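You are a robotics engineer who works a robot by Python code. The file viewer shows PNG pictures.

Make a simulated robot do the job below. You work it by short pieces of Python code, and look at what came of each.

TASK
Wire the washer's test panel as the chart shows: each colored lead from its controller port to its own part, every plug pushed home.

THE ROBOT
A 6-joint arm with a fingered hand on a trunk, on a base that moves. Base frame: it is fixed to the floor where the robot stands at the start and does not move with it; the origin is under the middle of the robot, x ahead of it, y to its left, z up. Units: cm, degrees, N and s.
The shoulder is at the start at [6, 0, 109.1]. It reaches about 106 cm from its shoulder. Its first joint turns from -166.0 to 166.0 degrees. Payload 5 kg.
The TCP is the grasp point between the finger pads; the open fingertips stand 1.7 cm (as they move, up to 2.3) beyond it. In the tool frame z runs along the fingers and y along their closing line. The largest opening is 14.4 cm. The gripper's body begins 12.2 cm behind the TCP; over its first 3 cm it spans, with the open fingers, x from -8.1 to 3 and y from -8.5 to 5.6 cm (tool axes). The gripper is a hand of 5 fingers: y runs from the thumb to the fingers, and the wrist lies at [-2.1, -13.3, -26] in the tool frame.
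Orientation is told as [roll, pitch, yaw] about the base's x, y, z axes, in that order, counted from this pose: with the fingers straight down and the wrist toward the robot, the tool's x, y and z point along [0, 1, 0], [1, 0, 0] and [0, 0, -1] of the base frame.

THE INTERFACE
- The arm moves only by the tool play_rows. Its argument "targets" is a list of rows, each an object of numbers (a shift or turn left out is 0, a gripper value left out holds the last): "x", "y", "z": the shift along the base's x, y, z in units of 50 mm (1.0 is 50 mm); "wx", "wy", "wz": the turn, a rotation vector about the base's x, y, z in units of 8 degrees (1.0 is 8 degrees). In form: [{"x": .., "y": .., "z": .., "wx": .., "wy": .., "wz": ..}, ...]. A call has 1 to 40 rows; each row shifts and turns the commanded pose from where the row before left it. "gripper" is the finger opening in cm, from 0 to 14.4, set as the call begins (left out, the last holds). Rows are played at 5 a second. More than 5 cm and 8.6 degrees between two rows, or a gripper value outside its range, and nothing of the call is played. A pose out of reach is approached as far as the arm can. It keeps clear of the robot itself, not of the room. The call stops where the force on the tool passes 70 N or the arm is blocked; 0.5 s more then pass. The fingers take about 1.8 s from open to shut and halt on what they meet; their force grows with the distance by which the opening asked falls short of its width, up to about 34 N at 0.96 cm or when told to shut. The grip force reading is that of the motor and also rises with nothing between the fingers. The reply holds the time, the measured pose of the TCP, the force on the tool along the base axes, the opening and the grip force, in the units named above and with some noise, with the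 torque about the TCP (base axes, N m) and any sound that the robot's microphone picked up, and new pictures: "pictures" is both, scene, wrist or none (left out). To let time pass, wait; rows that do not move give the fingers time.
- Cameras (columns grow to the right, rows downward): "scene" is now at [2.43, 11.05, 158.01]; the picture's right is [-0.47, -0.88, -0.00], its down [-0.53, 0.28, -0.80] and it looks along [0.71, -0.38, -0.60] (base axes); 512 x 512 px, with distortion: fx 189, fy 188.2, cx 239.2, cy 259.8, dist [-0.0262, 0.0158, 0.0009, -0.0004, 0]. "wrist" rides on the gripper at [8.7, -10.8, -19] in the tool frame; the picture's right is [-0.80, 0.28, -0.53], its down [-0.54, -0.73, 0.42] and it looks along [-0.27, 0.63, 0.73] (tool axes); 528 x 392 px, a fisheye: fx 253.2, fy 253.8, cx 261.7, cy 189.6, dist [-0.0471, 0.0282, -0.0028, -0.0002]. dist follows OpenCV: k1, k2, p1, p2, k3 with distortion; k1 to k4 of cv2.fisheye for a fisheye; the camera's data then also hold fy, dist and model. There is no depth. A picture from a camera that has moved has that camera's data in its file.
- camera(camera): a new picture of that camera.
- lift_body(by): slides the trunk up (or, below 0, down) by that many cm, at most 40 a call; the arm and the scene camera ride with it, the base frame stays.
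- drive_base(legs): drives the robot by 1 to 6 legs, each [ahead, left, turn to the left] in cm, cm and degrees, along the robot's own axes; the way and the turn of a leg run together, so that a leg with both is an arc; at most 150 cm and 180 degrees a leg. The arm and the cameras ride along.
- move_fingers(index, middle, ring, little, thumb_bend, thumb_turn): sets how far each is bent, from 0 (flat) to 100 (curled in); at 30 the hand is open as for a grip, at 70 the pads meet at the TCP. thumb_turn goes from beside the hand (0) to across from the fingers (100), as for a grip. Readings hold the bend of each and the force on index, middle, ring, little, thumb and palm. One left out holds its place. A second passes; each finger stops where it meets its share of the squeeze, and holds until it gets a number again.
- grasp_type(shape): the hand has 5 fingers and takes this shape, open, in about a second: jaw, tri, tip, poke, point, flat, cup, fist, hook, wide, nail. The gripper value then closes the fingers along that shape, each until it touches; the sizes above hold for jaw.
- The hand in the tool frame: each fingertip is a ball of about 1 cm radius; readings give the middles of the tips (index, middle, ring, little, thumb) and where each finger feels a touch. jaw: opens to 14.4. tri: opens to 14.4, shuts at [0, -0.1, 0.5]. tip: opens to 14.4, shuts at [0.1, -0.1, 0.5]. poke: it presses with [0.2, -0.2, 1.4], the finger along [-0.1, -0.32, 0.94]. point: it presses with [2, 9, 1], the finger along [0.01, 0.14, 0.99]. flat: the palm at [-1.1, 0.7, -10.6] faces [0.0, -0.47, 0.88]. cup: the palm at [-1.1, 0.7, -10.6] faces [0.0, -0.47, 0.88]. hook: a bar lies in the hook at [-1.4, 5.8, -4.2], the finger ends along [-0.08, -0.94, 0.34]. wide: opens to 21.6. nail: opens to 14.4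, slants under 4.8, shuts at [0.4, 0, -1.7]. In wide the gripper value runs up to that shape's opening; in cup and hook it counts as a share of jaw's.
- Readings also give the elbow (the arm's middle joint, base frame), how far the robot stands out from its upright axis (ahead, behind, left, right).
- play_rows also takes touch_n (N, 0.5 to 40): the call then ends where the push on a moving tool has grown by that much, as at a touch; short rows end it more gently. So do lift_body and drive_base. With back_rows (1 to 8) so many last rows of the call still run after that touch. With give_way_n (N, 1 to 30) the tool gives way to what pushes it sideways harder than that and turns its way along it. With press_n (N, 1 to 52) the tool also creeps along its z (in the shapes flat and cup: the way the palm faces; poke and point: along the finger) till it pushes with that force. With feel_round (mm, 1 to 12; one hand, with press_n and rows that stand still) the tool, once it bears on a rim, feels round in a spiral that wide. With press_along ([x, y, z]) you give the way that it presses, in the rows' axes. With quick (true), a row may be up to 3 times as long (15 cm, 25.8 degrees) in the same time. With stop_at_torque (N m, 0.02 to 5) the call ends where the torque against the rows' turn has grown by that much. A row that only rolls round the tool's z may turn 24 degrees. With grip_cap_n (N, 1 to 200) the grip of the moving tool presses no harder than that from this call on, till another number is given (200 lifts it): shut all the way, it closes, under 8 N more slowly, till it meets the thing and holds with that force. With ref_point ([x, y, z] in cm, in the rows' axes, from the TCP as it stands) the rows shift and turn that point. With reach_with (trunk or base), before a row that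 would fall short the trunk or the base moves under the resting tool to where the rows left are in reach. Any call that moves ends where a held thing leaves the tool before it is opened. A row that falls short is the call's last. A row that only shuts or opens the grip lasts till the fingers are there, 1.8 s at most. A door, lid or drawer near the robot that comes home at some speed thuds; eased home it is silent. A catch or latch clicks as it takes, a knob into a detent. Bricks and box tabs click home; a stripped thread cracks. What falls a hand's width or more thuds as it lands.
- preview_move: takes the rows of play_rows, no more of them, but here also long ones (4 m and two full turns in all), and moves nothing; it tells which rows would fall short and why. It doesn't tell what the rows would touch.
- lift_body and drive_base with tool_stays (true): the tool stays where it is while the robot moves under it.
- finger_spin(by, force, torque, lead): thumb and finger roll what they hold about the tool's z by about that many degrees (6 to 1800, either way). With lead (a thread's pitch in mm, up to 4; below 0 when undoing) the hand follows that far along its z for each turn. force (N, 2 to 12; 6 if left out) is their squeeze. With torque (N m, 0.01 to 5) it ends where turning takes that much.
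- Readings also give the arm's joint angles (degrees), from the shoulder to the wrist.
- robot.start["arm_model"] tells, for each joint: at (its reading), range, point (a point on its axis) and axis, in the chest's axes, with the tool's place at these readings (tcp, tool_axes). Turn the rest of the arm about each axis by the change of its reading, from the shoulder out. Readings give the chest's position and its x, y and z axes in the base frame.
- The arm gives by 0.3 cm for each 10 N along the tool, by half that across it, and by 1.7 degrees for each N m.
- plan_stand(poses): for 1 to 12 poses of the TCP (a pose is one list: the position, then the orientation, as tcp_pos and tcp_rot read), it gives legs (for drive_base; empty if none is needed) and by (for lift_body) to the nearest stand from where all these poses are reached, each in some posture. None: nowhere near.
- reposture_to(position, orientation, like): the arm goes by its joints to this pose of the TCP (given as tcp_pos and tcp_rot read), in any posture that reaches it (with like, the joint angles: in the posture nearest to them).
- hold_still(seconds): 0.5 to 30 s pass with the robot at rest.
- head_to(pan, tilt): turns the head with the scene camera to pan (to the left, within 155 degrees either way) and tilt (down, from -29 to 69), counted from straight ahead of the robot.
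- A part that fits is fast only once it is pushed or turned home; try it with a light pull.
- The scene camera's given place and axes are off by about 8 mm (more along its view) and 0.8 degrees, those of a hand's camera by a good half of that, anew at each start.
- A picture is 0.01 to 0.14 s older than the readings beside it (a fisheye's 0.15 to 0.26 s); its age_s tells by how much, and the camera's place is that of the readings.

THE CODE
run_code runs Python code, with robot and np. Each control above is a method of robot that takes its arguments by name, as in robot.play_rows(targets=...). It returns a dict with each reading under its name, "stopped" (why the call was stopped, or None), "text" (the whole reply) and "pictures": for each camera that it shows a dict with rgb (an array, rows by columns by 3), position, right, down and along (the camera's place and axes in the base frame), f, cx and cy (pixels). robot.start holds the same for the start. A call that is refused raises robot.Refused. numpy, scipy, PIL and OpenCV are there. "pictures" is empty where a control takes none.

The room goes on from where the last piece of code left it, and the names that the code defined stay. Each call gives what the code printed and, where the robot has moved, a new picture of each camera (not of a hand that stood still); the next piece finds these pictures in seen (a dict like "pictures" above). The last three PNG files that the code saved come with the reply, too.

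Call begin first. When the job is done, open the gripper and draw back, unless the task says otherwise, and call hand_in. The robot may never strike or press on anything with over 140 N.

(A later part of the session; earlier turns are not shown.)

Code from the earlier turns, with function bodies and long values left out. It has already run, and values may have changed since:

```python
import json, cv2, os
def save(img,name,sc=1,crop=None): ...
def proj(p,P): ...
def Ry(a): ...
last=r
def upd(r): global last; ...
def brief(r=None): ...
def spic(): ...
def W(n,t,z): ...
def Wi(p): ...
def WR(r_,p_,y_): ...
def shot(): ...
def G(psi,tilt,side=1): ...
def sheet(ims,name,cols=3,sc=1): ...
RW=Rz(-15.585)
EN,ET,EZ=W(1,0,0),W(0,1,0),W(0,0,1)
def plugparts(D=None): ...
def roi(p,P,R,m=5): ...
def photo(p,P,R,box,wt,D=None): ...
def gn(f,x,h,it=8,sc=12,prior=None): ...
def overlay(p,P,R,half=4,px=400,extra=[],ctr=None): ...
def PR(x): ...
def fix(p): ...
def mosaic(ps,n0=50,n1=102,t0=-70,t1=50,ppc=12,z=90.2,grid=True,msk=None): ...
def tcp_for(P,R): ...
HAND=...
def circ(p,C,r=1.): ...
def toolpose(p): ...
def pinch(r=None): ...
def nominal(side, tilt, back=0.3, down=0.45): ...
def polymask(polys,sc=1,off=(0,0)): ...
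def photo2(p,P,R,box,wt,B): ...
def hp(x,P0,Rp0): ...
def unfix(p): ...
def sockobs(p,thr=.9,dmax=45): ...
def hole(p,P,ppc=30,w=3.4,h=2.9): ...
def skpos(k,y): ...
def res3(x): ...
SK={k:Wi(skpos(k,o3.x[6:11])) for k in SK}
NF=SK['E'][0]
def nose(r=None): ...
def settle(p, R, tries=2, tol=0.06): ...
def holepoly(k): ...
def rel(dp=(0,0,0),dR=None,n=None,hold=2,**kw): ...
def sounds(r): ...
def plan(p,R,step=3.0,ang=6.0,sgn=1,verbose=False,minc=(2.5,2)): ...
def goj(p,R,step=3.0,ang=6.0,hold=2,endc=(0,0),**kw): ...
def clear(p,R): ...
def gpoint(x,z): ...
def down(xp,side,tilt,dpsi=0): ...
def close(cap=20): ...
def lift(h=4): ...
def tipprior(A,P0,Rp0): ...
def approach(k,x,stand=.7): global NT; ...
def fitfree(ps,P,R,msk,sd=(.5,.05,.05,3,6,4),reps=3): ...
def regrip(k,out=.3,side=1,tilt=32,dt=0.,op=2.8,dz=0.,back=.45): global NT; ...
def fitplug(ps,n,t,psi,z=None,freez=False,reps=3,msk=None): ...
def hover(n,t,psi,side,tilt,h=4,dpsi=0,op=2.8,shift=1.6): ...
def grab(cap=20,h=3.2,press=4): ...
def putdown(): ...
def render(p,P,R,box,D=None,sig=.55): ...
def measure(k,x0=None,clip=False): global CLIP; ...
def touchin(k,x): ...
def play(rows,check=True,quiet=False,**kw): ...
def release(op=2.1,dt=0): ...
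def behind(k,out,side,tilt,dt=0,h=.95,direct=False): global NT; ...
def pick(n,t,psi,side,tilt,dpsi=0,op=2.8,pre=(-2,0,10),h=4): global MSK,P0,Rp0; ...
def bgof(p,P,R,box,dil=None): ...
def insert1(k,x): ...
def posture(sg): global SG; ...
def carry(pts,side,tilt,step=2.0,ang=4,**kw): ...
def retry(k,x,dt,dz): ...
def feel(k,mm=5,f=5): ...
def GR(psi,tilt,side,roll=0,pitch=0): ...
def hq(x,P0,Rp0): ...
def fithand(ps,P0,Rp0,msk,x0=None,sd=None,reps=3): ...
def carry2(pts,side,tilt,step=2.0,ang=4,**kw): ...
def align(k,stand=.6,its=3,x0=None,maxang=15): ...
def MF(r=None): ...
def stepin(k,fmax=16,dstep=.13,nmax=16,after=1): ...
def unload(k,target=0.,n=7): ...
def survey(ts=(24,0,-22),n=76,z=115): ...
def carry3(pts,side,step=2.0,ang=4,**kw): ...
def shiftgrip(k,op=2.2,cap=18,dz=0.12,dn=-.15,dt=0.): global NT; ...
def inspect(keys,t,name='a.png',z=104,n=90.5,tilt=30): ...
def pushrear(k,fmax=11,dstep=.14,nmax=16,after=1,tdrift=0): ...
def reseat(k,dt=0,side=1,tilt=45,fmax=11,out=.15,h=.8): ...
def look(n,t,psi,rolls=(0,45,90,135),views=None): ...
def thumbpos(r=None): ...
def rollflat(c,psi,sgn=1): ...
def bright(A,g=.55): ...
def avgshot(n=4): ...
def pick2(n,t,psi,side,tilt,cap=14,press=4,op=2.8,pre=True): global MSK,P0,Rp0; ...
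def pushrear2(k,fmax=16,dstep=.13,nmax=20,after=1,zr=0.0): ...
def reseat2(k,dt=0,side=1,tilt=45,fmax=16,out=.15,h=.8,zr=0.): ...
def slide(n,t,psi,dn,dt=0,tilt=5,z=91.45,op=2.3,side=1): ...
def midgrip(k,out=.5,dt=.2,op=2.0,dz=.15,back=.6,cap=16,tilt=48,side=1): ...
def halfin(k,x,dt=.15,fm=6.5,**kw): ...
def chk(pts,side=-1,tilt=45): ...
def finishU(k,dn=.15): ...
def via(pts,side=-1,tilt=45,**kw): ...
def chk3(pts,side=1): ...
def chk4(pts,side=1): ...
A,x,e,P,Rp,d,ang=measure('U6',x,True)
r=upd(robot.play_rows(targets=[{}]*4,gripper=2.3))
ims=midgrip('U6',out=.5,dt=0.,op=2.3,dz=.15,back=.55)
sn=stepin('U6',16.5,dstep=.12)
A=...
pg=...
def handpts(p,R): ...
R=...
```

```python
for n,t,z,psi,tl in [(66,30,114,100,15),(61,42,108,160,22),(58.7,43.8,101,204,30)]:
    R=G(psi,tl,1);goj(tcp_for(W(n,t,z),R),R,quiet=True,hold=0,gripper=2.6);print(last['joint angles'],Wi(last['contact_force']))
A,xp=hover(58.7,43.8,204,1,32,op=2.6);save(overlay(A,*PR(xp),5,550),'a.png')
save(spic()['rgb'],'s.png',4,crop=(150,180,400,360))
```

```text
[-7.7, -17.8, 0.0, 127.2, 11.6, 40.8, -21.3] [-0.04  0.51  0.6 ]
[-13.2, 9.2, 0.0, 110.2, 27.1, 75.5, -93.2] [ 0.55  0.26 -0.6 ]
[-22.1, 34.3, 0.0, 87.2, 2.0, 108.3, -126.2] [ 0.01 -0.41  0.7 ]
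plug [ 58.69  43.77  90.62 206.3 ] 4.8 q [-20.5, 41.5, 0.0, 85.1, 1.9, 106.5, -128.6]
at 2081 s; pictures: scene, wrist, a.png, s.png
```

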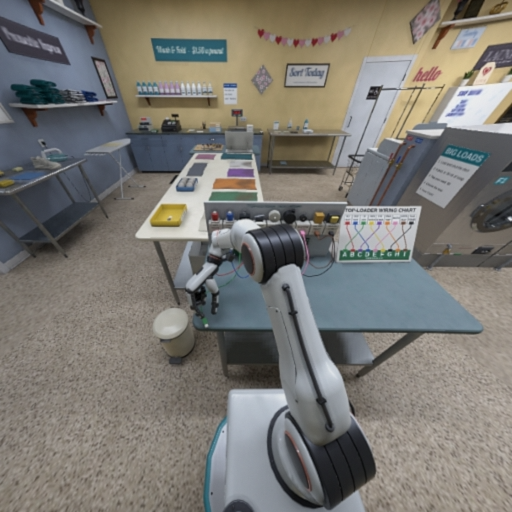

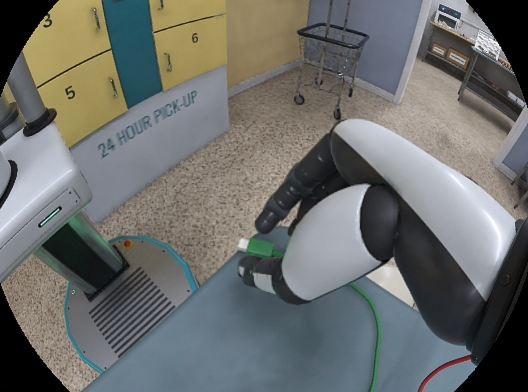

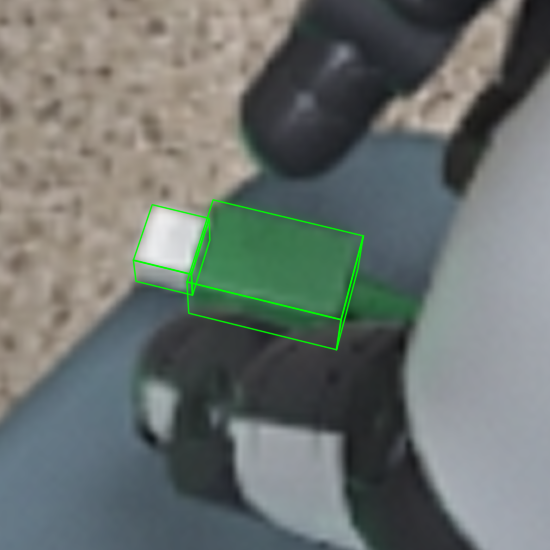

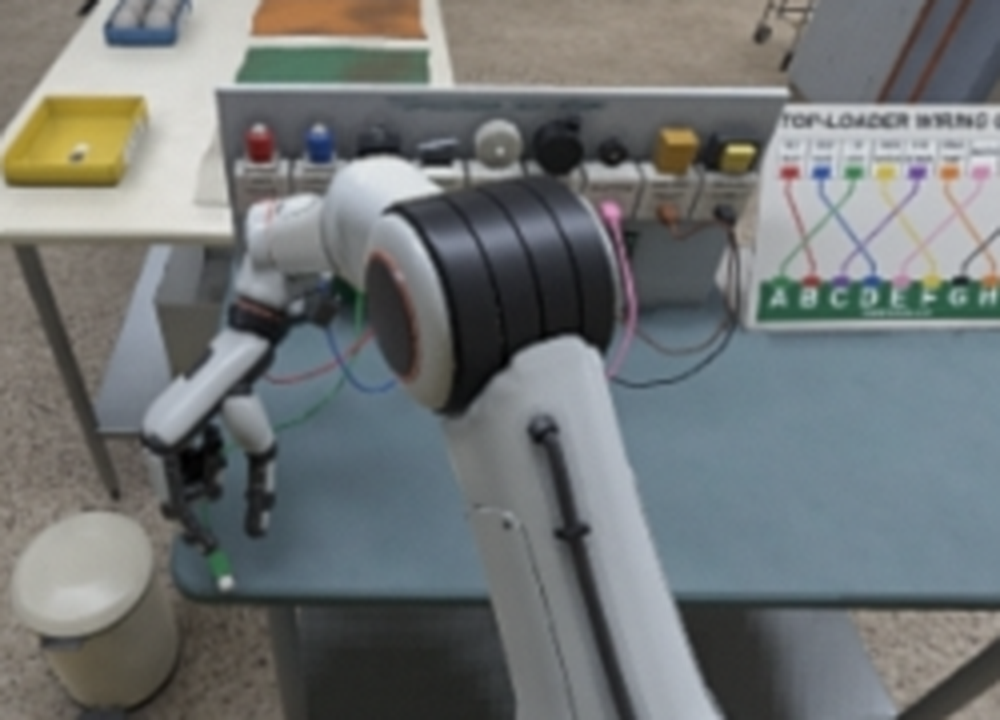

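```python
x=pick2(58.7,43.8,206,1,32,cap=18,op=2.5,pre=False)
```

```text
plug [ 58.75  43.9   90.62 206.32] 4.1 q [-21.0, 42.2, 0.0, 84.1, 0.9, 107.1, -129.2]
down [58.8  44.19 91.45] want [59.02 44.03 91.2 ] F [0.18 0.51 1.03] [-0.02, -0.03, -0.01] [0.0, 0.1, 0.0, 0.0, 0.7, 0.1] [0.03, 2.25, 0.59] [0.04, -2.44, 0.36]
closed [58.97 44.11 91.33] 1.26 [15.2, 0.0, 0.0, 0.0, 17.4, 0.1] [[0.21, 0.91, 0.68], None, None, None, [0.01, -1.09, 0.63]] [ 0.36 -0.42  2.86]
lifted [58.79 43.9  94.63] 1.47 [7.5, 0.1, 0.0, 0.0, 7.5, 0.0] [[0.05, 0.82, 0.55], None, None, None, [0.07, -1.06, 0.45]] [0.08, 1.58, 0.7] [0.07, -1.89, 0.45] None
inhand [ 0.06  0.03 -0.25  0.75  0.11  1.68] 4.0
at 2093 s; pictures: scene, wrist, a.png
```

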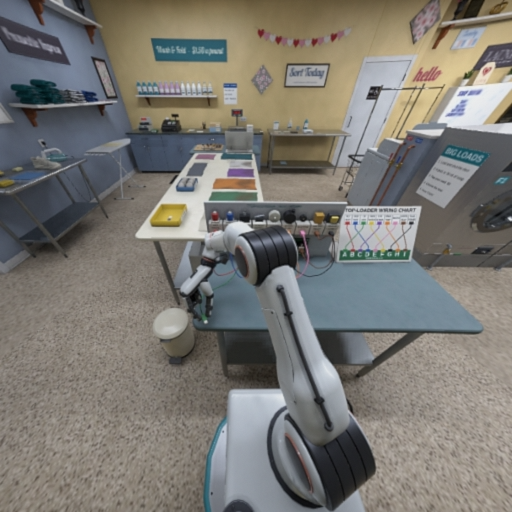

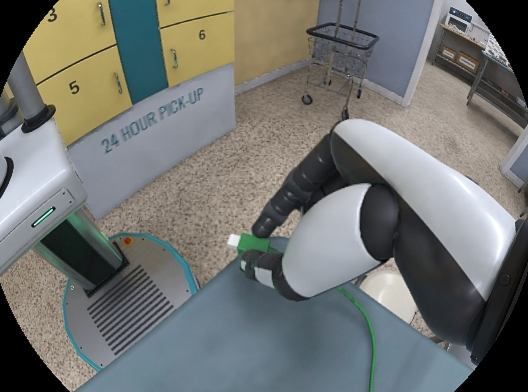

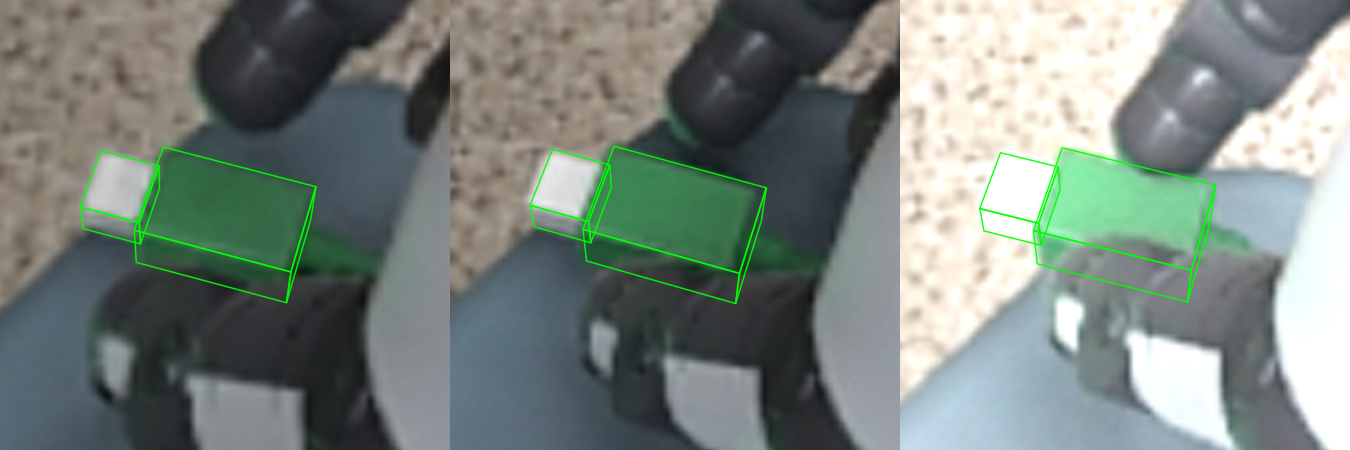

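```python
carry3([(60.5,43,96,195,32),(63,42,97,165,32),(66,41,98,135,32),(68.5,39,101,100,30),(73,35,108,55,18)],1)
A1=fix(shot())
carry3([(78,29,113,10,26),(87,27.87,110.4,0,32)],1)
A=fix(shot());sheet([A1['rgb'],A['rgb']],'c.png',2,1.3)
x,d=insert1('U3',x);print(last['fingertips'][0],last['fingertips'][4],last['finger forces'])
```

```text
carry [60.6  43.03 95.93] 1.5 7.7 [-0.51 -0.77 -0.5 ] [-18.6, 39.4, 0.0, 87.6, 8.3, 100.9, -121.6]
carry [63.13 42.39 96.98] 1.56 7.2 [-0.32  0.02 -0.5 ] [-11.1, 29.7, 0.0, 102.3, 28.7, 80.2, -103.7]
carry [65.97 40.89 98.04] 1.47 7.1 [-0.86  1.21  0.  ] [-6.7, 18.2, 0.0, 118.2, 51.3, 58.1, -90.8]
carry [ 68.4   38.86 100.9 ] 1.5 7.4 [ 0.6   0.06 -0.3 ] [-10.8, 2.1, 0.0, 133.5, 76.8, 26.4, -68.7]
hyb 0 0 21 clear [10.87 16.58] q1 [-29.  -3.   0. 123. -58.  44.  92.]
carry [ 73.    34.96 107.98] 1.37 12.3 [-0.19  0.67  0.4 ] [-29.7, -2.9, 0.0, 122.8, -58.3, 44.3, 92.5]
carry [ 77.95  29.35 112.91] 1.59 10.9 [-0.25 -0.59 -1.5 ] [-31.7, 7.7, 0.0, 105.9, -71.2, 80.8, 117.7]
carry [ 87.05  27.74 110.32] 1.48 15.9 [-0.19 -0.05 -0.6 ] [-27.6, 22.0, 0.0, 92.7, -74.8, 81.6, 127.3]
clear at home [20.   1.7]
inhand [ 0.15  0.09 -0.04 -2.41  1.04 -1.  ] 8.6 nose [-1.3   0.12  0.02] ang [-1.32 -0.11 -0.26]
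inhand [ 0.13  0.1  -0.04 -2.26  2.58 -2.32] 6.9 nose [-0.75 -0.01  0.04] ang [-1.09  0.67 -1.5 ]
touch: kin [ 0.35 -0.07  0.19] vis [ 0.26  0.02 -0.16] [1.69 1.71 0.78] inhand [ 0.09  0.   -0.29  0.72  2.77 -0.02] 6.1 F [ 0.53  0.45 -0.41] M [-0.    0.01 -0.03]
[0.14, 1.54, 0.49] [0.1, -1.94, 0.38] [7.2, 0.0, 0.0, 0.0, 7.2, 0.0]
at 2120 s; pictures: scene, wrist, c.png, a.png
```

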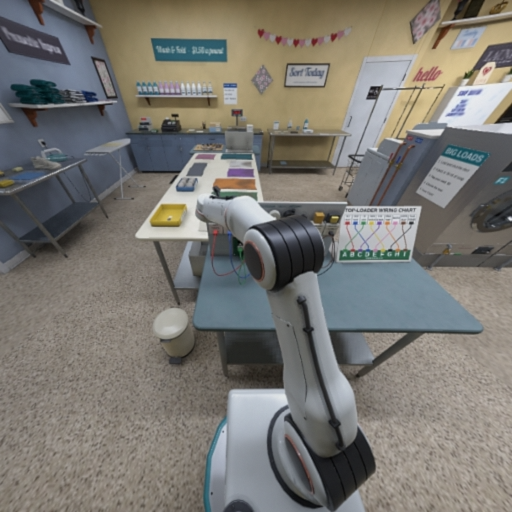

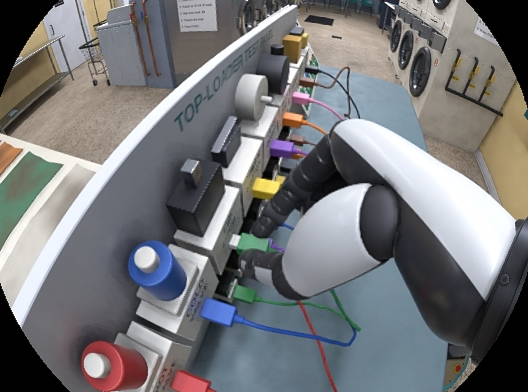

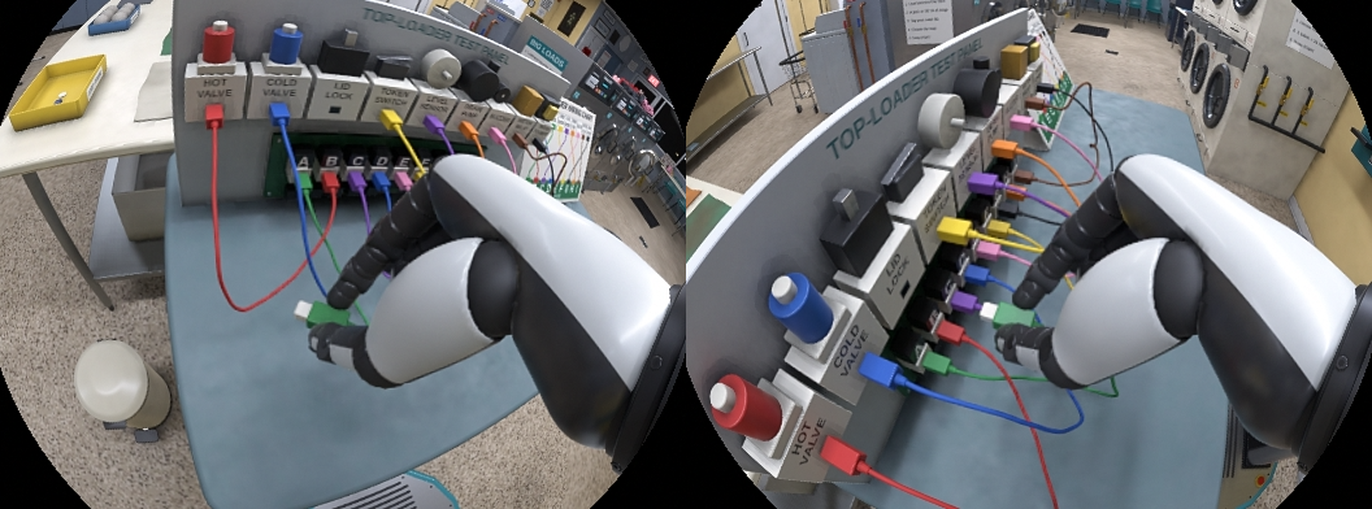

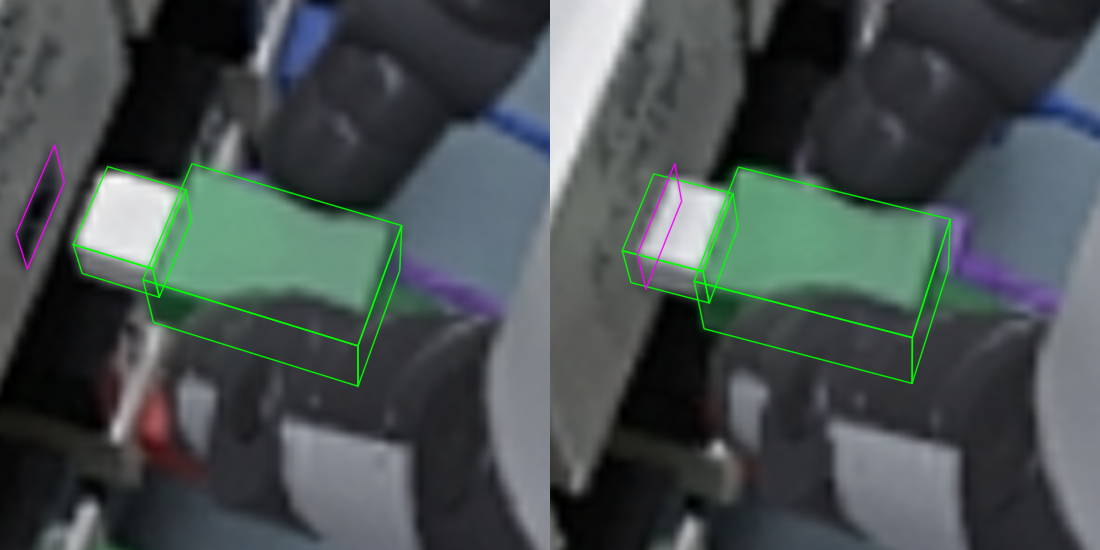

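```python
sn=stepin('U3',6.5,dstep=.12,nmax=10)
A,x,e,P,Rp,d,ang=measure('U3',x,True);print(x,e,d,ang);save(overlay(A,P,Rp,4,550,extra=[holepoly('U3')]),'a.png');print(last['finger forces'],last.get('touch'))
```

```text
0.44:(-0,1,-0|-0.0) 0.46:(-3,0,0|-0.0) 0.56:(-3,-0,0|0.1) 0.60:(-5,-0,0|0.1) 0.68:(-6,0,1|-0.0) 0.72:(-7,0,1|0.1)
snap False tips [0.06, 1.48, 0.52] [0.11, -1.77, 0.41] M [-0.    0.08  0.  ] w 1.4 16.8
[ 0.01 -0.04 -0.34 -0.25  5.44  0.33] 5.6939093121472055 [ 0.57 -0.04 -0.29] [0.78 4.39 1.1 ]
[16.8, 0.0, 0.0, 0.1, 17.1, 0.0] [[0.12, 0.91, 0.55], None, None, None, [0.01, -0.92, 0.54]]
at 2125 s; pictures: scene, wrist, a.png
```

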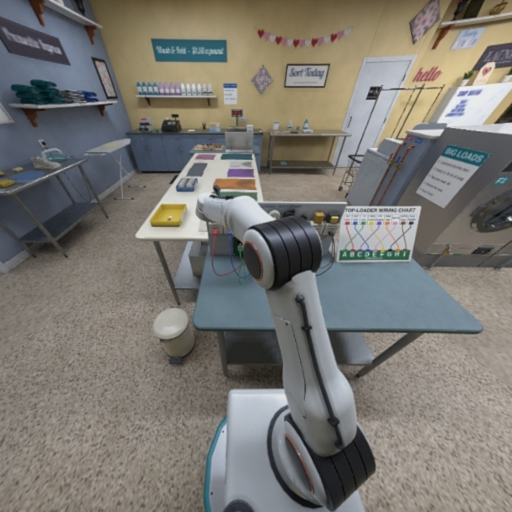

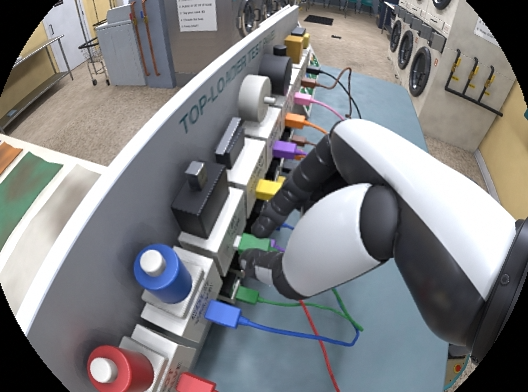

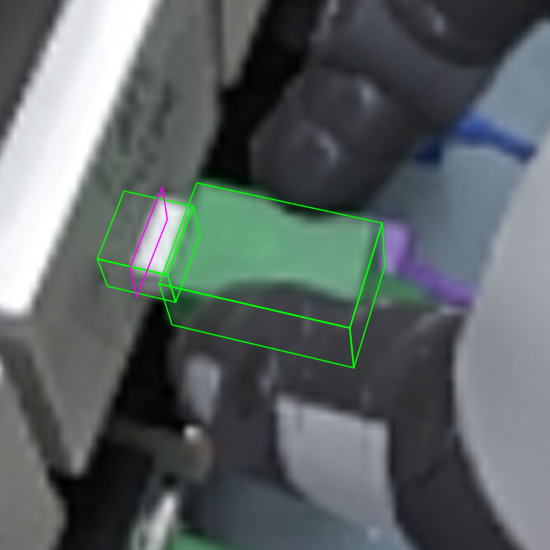

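```python
unload('U3',-1.0)
r=upd(robot.play_rows(targets=[{}]*4,gripper=2.3));print('open',r['width'],r['finger forces'],MF())
rel(W(-.3,0,1.6))
ims=midgrip('U3',out=.5,dt=0.,op=2.3,dz=.15,back=.55);sheet(ims,'a.png',2)
assert last['finger forces'][0]>4 and last['fingertips'][0][1]-last['fingertips'][4][1]>3.1
sn=stepin('U3',16.5,dstep=.12)
A=fix(shot());ims.append(overlay(A,W(*SK['U3'])-EN*1.4,None,4,450));sheet(ims,'a.png',3)
if sn:
    unload('U3',.5);release(2.3)
    A=inspect(['U2','U3','U4'],27.5,name='b.png',z=115.5,n=90)
```

```text
unload [0.72 0.01 0.23] [-0.35  0.85 -0.6 ] []
open 2.47 [0.0, 0.0, 0.1, 0.0, 0.1, 0.0] [-0.11  0.36  0.03]
around [ 0.02 -0.13  0.09] [0.0, 0.0, 0.0, 0.0, 0.0, 0.0] [-0.53 -1.08 -0.5 ]
closed [-2.42 -0.14  0.25] 1.52 [14.2, 0.1, 0.0, 0.0, 13.5, 0.0] [0.24, 1.58, 0.61] [-0.1, -1.8, 0.37] [-0.04 -0.37  0.1 ] [[0.17, 0.92, 0.51], None, None, None, [0.1, -0.92, 0.36]]
['heard: snap']
0.77:(-2,-1,0|-0.1) 0.89:(-5,1,1|-0.1) 0.90:(-7,1,0|-0.2) 0.92:(-8,-0,0|-0.1) 1.00:(-10,1,0|-0.2) 1.15:(-11,-0,0|-0.2) 1.19:(-12,1,0|-0.2) 1.40:(-9,0,0|-0.1)heard: snap 1.49:(-12,1,-0|0.1)
snap True tips [0.1, 1.43, 0.5] [0.2, -1.84, 0.47] M [-0.02  0.06  0.02] w 1.56 14.2
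unload [1.31 0.05 0.39] [ 0.09 -1.03 -0.27] []
open 2.33 [0.0, 0.0, 0.1, 0.0, 0.0, 0.0] [-0.12 -0.41 -0.5 ]
released [ 91.49  27.86 114.59] 2.33 [ 0.05  0.31 -0.27]
at 2161 s; pictures: scene, wrist, a.png, b.png
```

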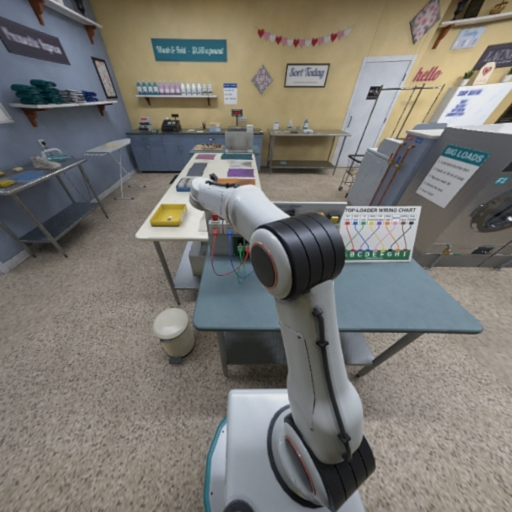

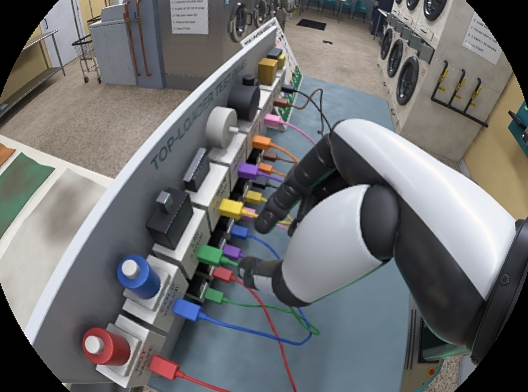

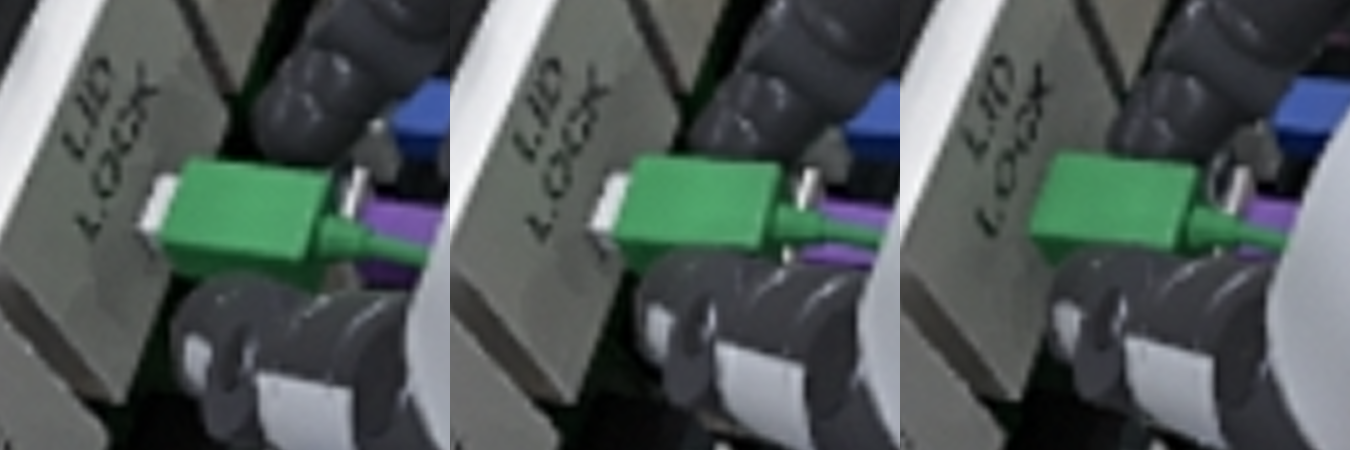

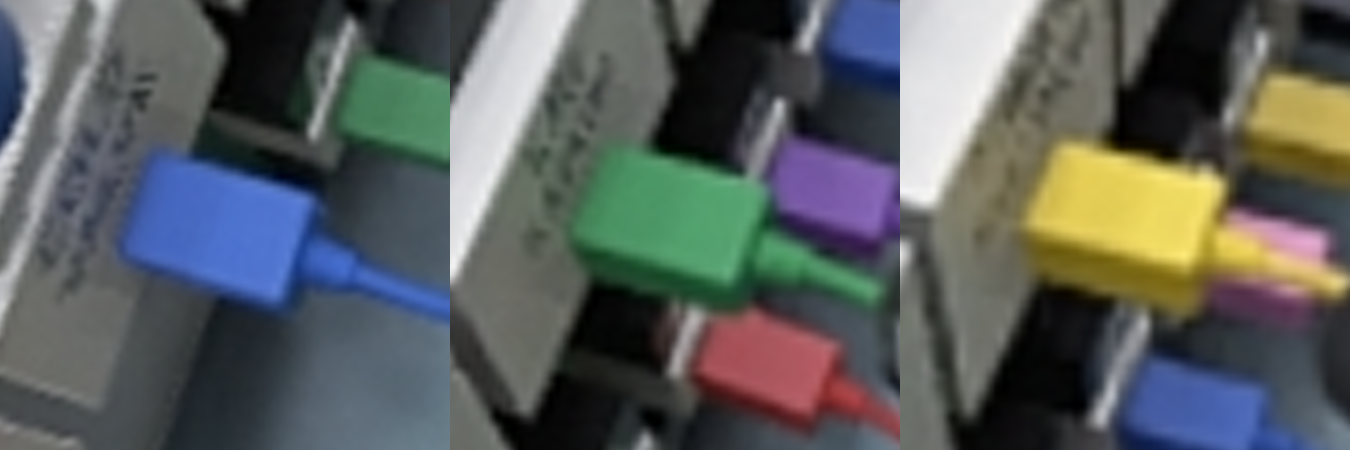

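```python
views={}
R=G(0,22,1)
for t in (36,29,22,15,8,1,-6,-13):
    goj(tcp_for(W(90.5,t,115 if t>0 else 116.5),R),R,step=1.5,ang=3,hold=3,gripper=2.8,quiet=True,touch_n=5)
    views[t]=avgshot(3)
print(Wi(views[8]['position']))
ims=[]
for i in range(1,10):
    k='U%d'%i;t=min(views,key=lambda t:abs(t+5.9-SK[k][1]))
    im=overlay(views[t],W(*SK[k])-EN*1.0,None,2.6,390);cv2.putText(im,k,(5,25),0,.8,(255,255,255),2);ims.append(im)
sheet(ims,'a.png',3)
ims=[]
for k in 'ABCDEFGHI':
    ts=sorted(views,key=lambda t:abs(t+6-SK[k][1]))[:2]
    for t in ts:
        im=overlay(views[t],W(*SK[k])-EN*1.0,None,2.6,260);cv2.putText(im,k,(5,25),0,.8,(255,255,255),2);ims.append(im)
sheet(ims,'b.png',6)
```

```text
[ 91.24  18.28 135.79]
at 2204 s; pictures: scene, wrist, a.png, b.png
```

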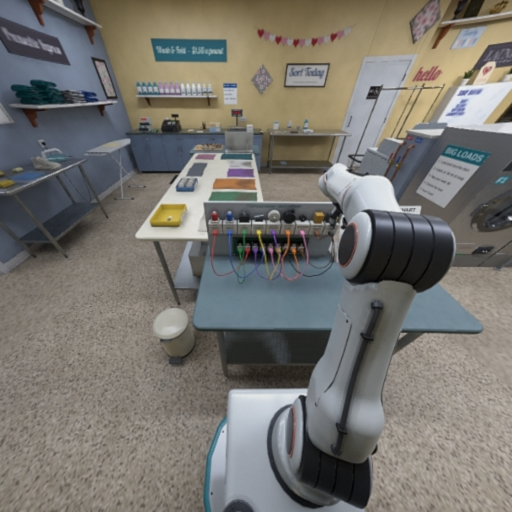

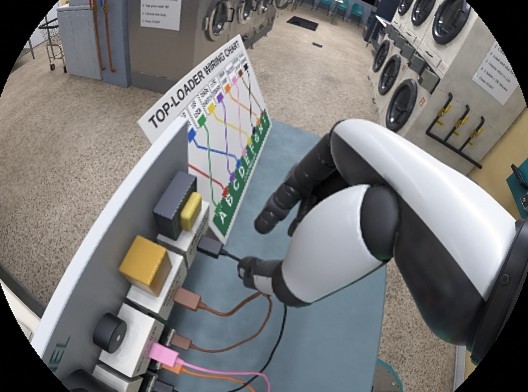

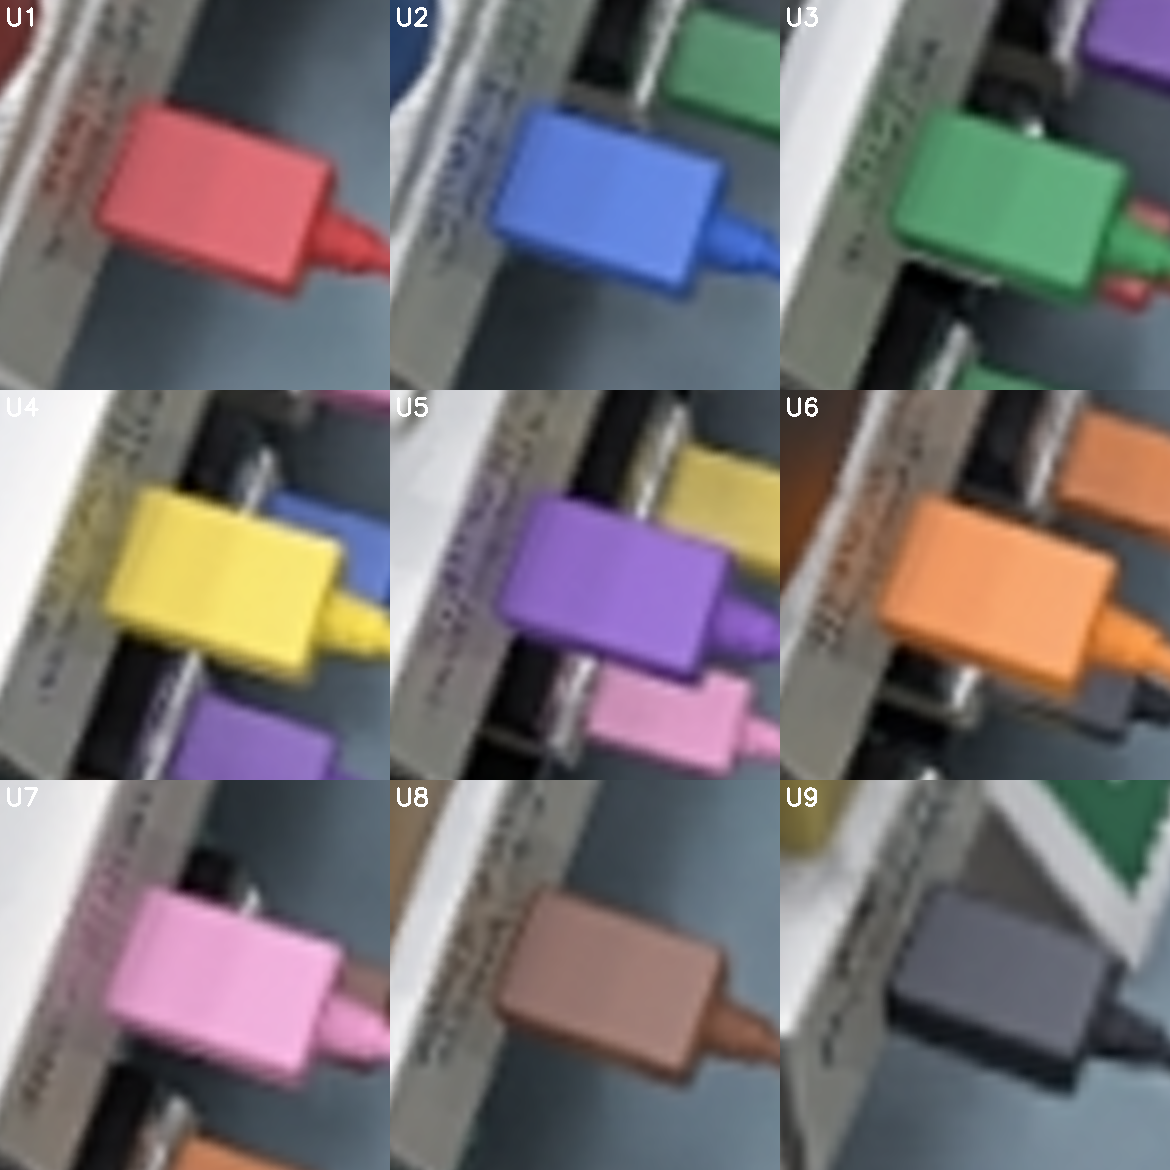

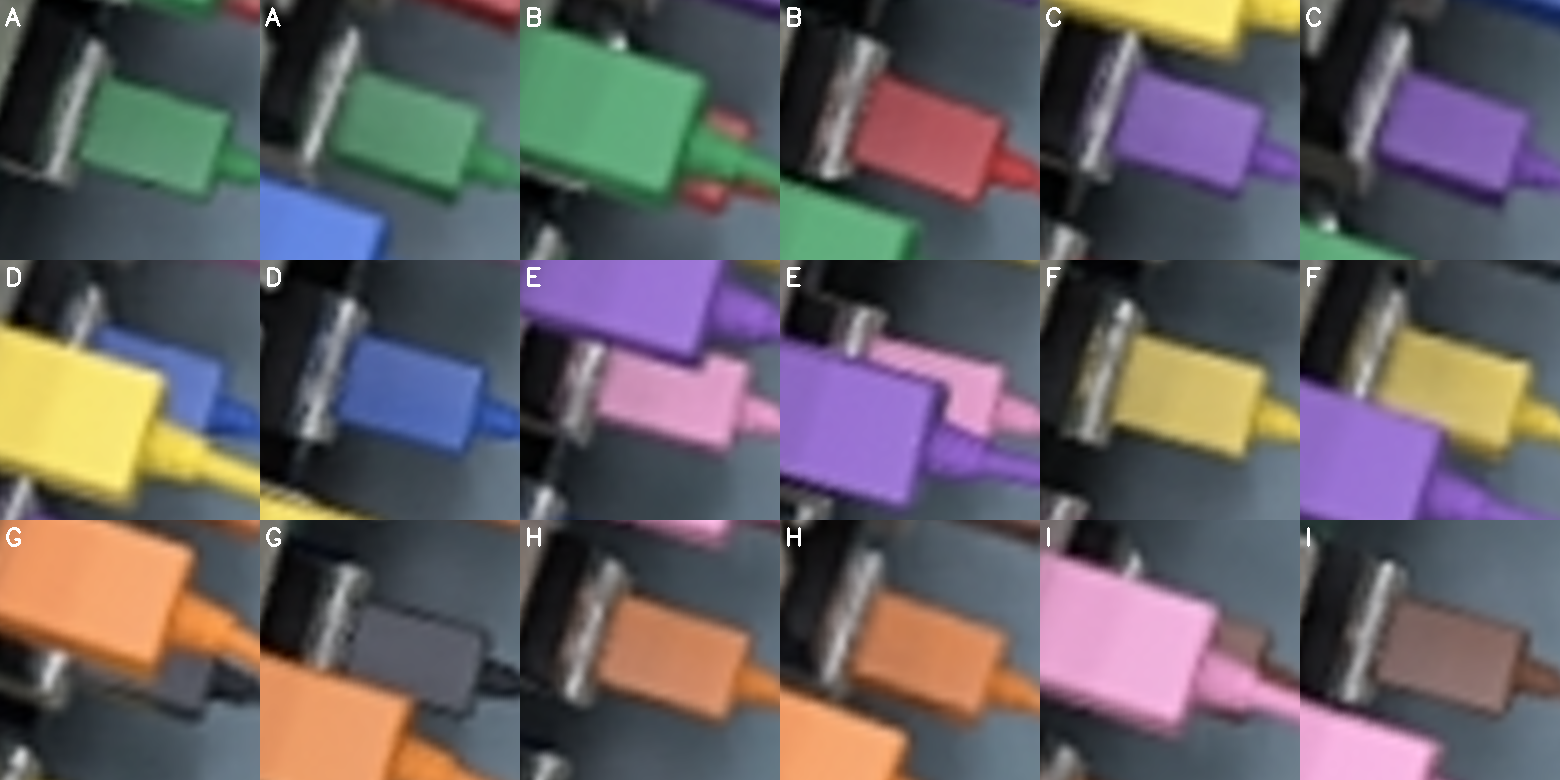

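```python
def topview(A,k,ppc=50):
    s=SK[k];nn=s[0]+2.5-(np.arange(int(7*ppc))+.5)/ppc;tt=s[1]+1.6-(np.arange(int(3.2*ppc))+.5)/ppc
    P=nn[:,None,None]*EN+tt[None,:,None]*ET+(s[2]+.65)*EZ
    uv=proj(A,P).astype(np.float32);return cv2.remap(A['rgb'],uv[...,0],uv[...,1],cv2.INTER_CUBIC),nn-s[0]
best={'A':29,'B':15,'C':15,'D':8,'E':8,'F':1,'G':-6,'H':-6,'I':-13}
for i in range(1,10): best['U%d'%i]=min(views,key=lambda t:abs(t+5.9-SK['U%d'%i][1]))
rows_=[[],[]]
for k,t in best.items():
    im,nn=topview(views[t],k);im=np.ascontiguousarray(im)
    prof=im[:,[*range(48,60),*range(100,112)]].astype(float).mean(1);g=np.linalg.norm(np.gradient(prof,axis=0),axis=1)
    m=(nn<-2.3)&(nn>-3.6);rear=(nn[m]*g[m]**4).sum()/(g[m]**4).sum()
    L=prof.sum(1);gl=-np.gradient(L);m=(nn>.3)&(nn<1.6);ref=(nn[m]*np.clip(gl[m],0,None)**4).sum()/(np.clip(gl[m],0,None)**4).sum()
    print(k,'rear %.2f ref %.2f diff %.2f'%(rear,ref,ref-rear))
    for v in (0,-2.8): y=int((2.5-v)*50);cv2.line(im,(0,y),(18,y),(255,255,255),1);cv2.line(im,(142,y),(160,y),(255,255,255),1)
    cv2.putText(im,k,(5,345),0,.7,(255,255,255),2);rows_[0 if k[0]=='U' else 1].append(im)
sheet(rows_[0]+rows_[1],'a.png',9)
```

```text
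A rear -2.65 ref 1.58 diff 4.22
B rear -2.77 ref 1.58 diff 4.35
C rear -2.69 ref 1.59 diff 4.27
D rear -2.74 ref 1.57 diff 4.31
E rear -2.84 ref 1.58 diff 4.42
F rear -2.78 ref 1.17 diff 3.95
G rear -2.96 ref 1.57 diff 4.52
H rear -2.87 ref 1.56 diff 4.42
I rear -2.82 ref 1.57 diff 4.39
U1 rear -2.64 ref 1.31 diff 3.96
U2 rear -2.66 ref 1.14 diff 3.80
U3 rear -2.85 ref 0.72 diff 3.56
U4 rear -2.76 ref 0.84 diff 3.60
U5 rear -2.77 ref 0.78 diff 3.55
U6 rear -2.72 ref 0.78 diff 3.50
U7 rear -2.81 ref 0.76 diff 3.57
U8 rear -2.71 ref 0.77 diff 3.48
U9 rear -2.72 ref 0.75 diff 3.47
at 2204 s; pictures: a.png
```

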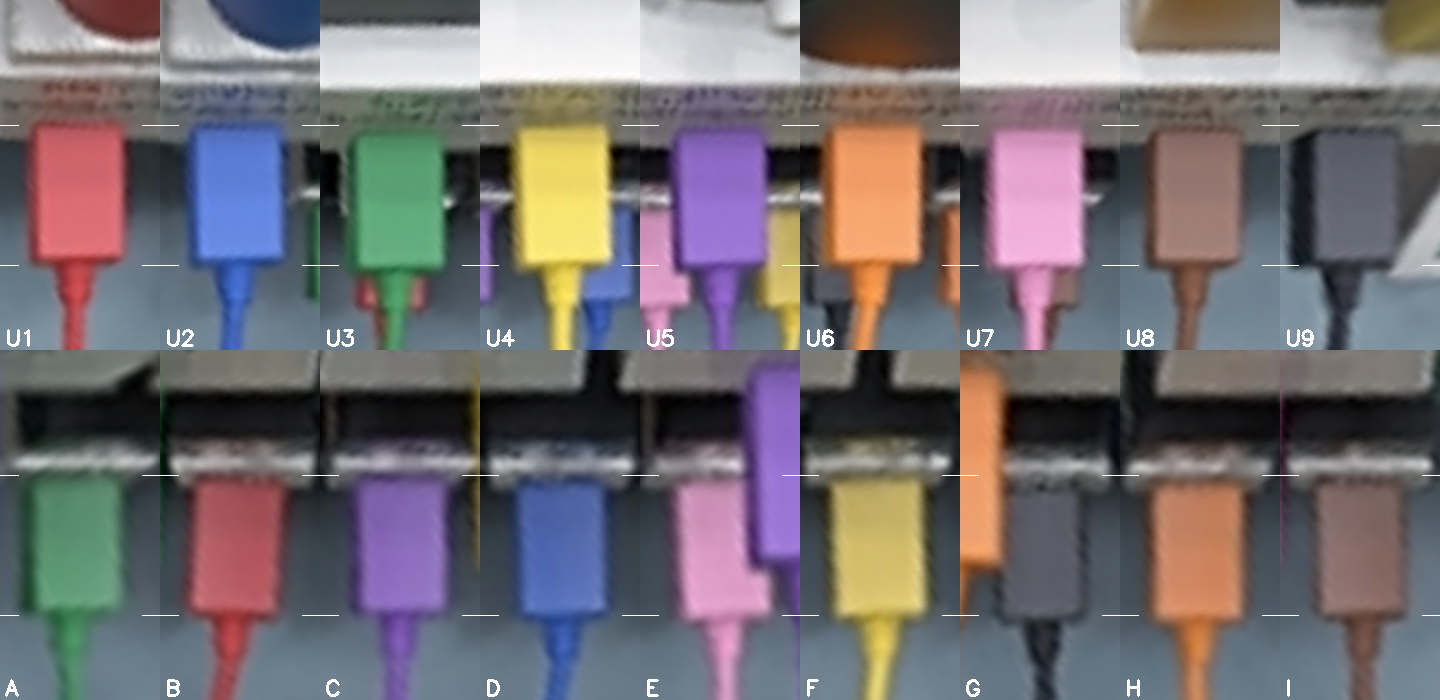

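```python
v2=[]
for n,t,z,tl in ((90.5,-9,116.5,17),(90.5,-5,116,17),(90.5,4,114.5,17),(90.5,6.5,114.5,17)):
    R=G(0,tl,1);print(np.round(clear(tcp_for(W(n,t,z),R),R),1))
    goj(tcp_for(W(n,t,z),R),R,step=1.5,ang=3,hold=3,gripper=2.8,quiet=True,touch_n=5)
    v2.append(avgshot(6));print(Wi(v2[-1]['position']))
def strip(A,t0=-5,t1=17,ppc=60):
    nn=NF+1.2-(np.arange(int(5*ppc))+.5)/ppc;tt=t1-(np.arange(int((t1-t0)*ppc))+.5)/ppc
    P=nn[:,None,None]*EN+tt[None,:,None]*ET+(98.37+.65)*EZ
    uv=proj(A,P).astype(np.float32);return cv2.remap(bright(A,.75)['rgb'] if 0 else A['rgb'],uv[...,0],uv[...,1],cv2.INTER_CUBIC)
sheet([strip(a) for a in v2],'a.png',1)
```

```text
[26.5  5.8]
[ 93.04   1.59 136.99]
[26.   5.8]
[ 93.17   5.48 136.76]
[24.5  5.8]
[ 93.24  14.34 135.13]
[24.5  5.8]
[ 92.83  16.84 135.23]
at 2227 s; pictures: scene, wrist, a.png
```

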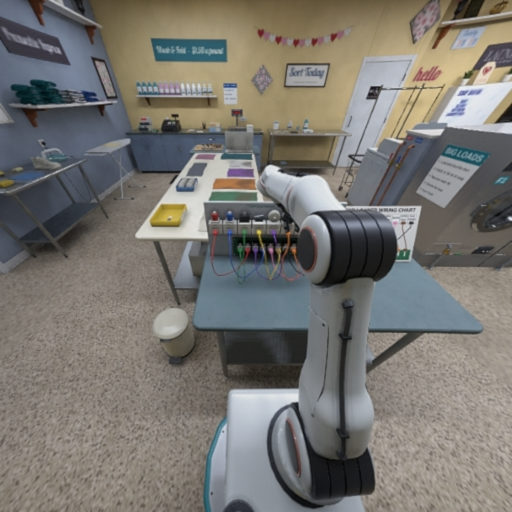

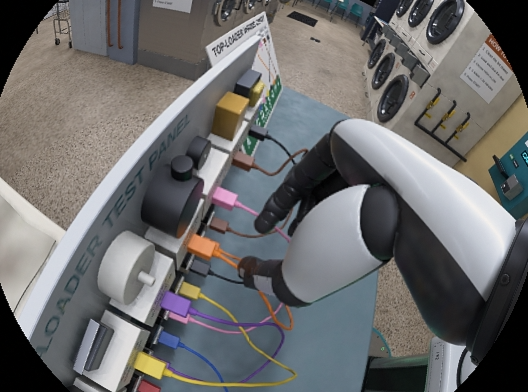

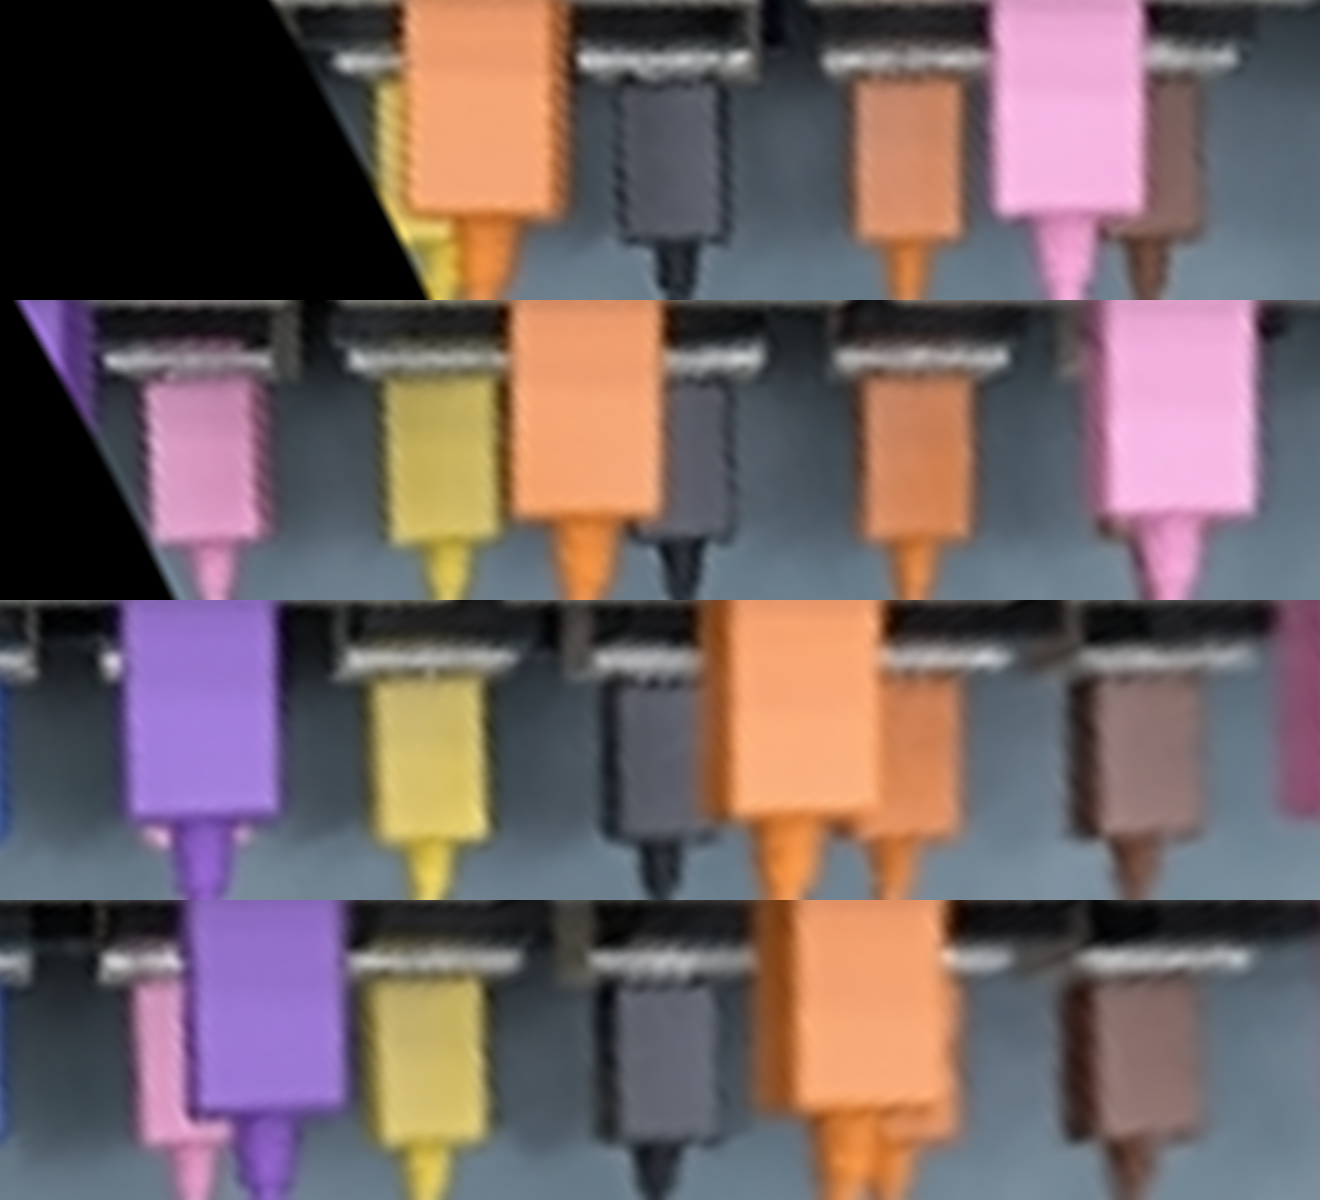

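```python
R=G(0,22,1);goj(tcp_for(W(76,6,121),R),R,quiet=True)
goj(W(66,8,116),WR(25,0,0) if 0 else G(90,0,1),quiet=True)
Rv=RW@Ry(-28)@RW.T@G(90,15,1)
try:
    goj(W(64,-2,108),Rv,quiet=True,hold=3);A=avgshot(3);save(A['rgb'],'a.png',2.2)
except Exception as e: print(e)
goj(W(62,-28,122),G(90,0,1),quiet=True,gripper=10,hold=6)
r=upd(robot.hold_still(seconds=3));brief()
save(spic()['rgb'],'s.png',5,crop=(185,185,435,340))
```

```text
t 2243.6 pos [52.5, -43.35, 122.14] rot [0.1, 0.0, -15.7] F [0.01, -0.2, 0.02] M [-0.02, -0.02, -0.02] w 9.9 gf 0.1 ff [0.1, 0.1, 0.0, 0.1, 0.0, 0.0] q [59.5, 10.3, 0.0, 85.2, 11.3, 79.4, -89.6]
at 2244 s; pictures: scene, wrist, a.png, s.png
```

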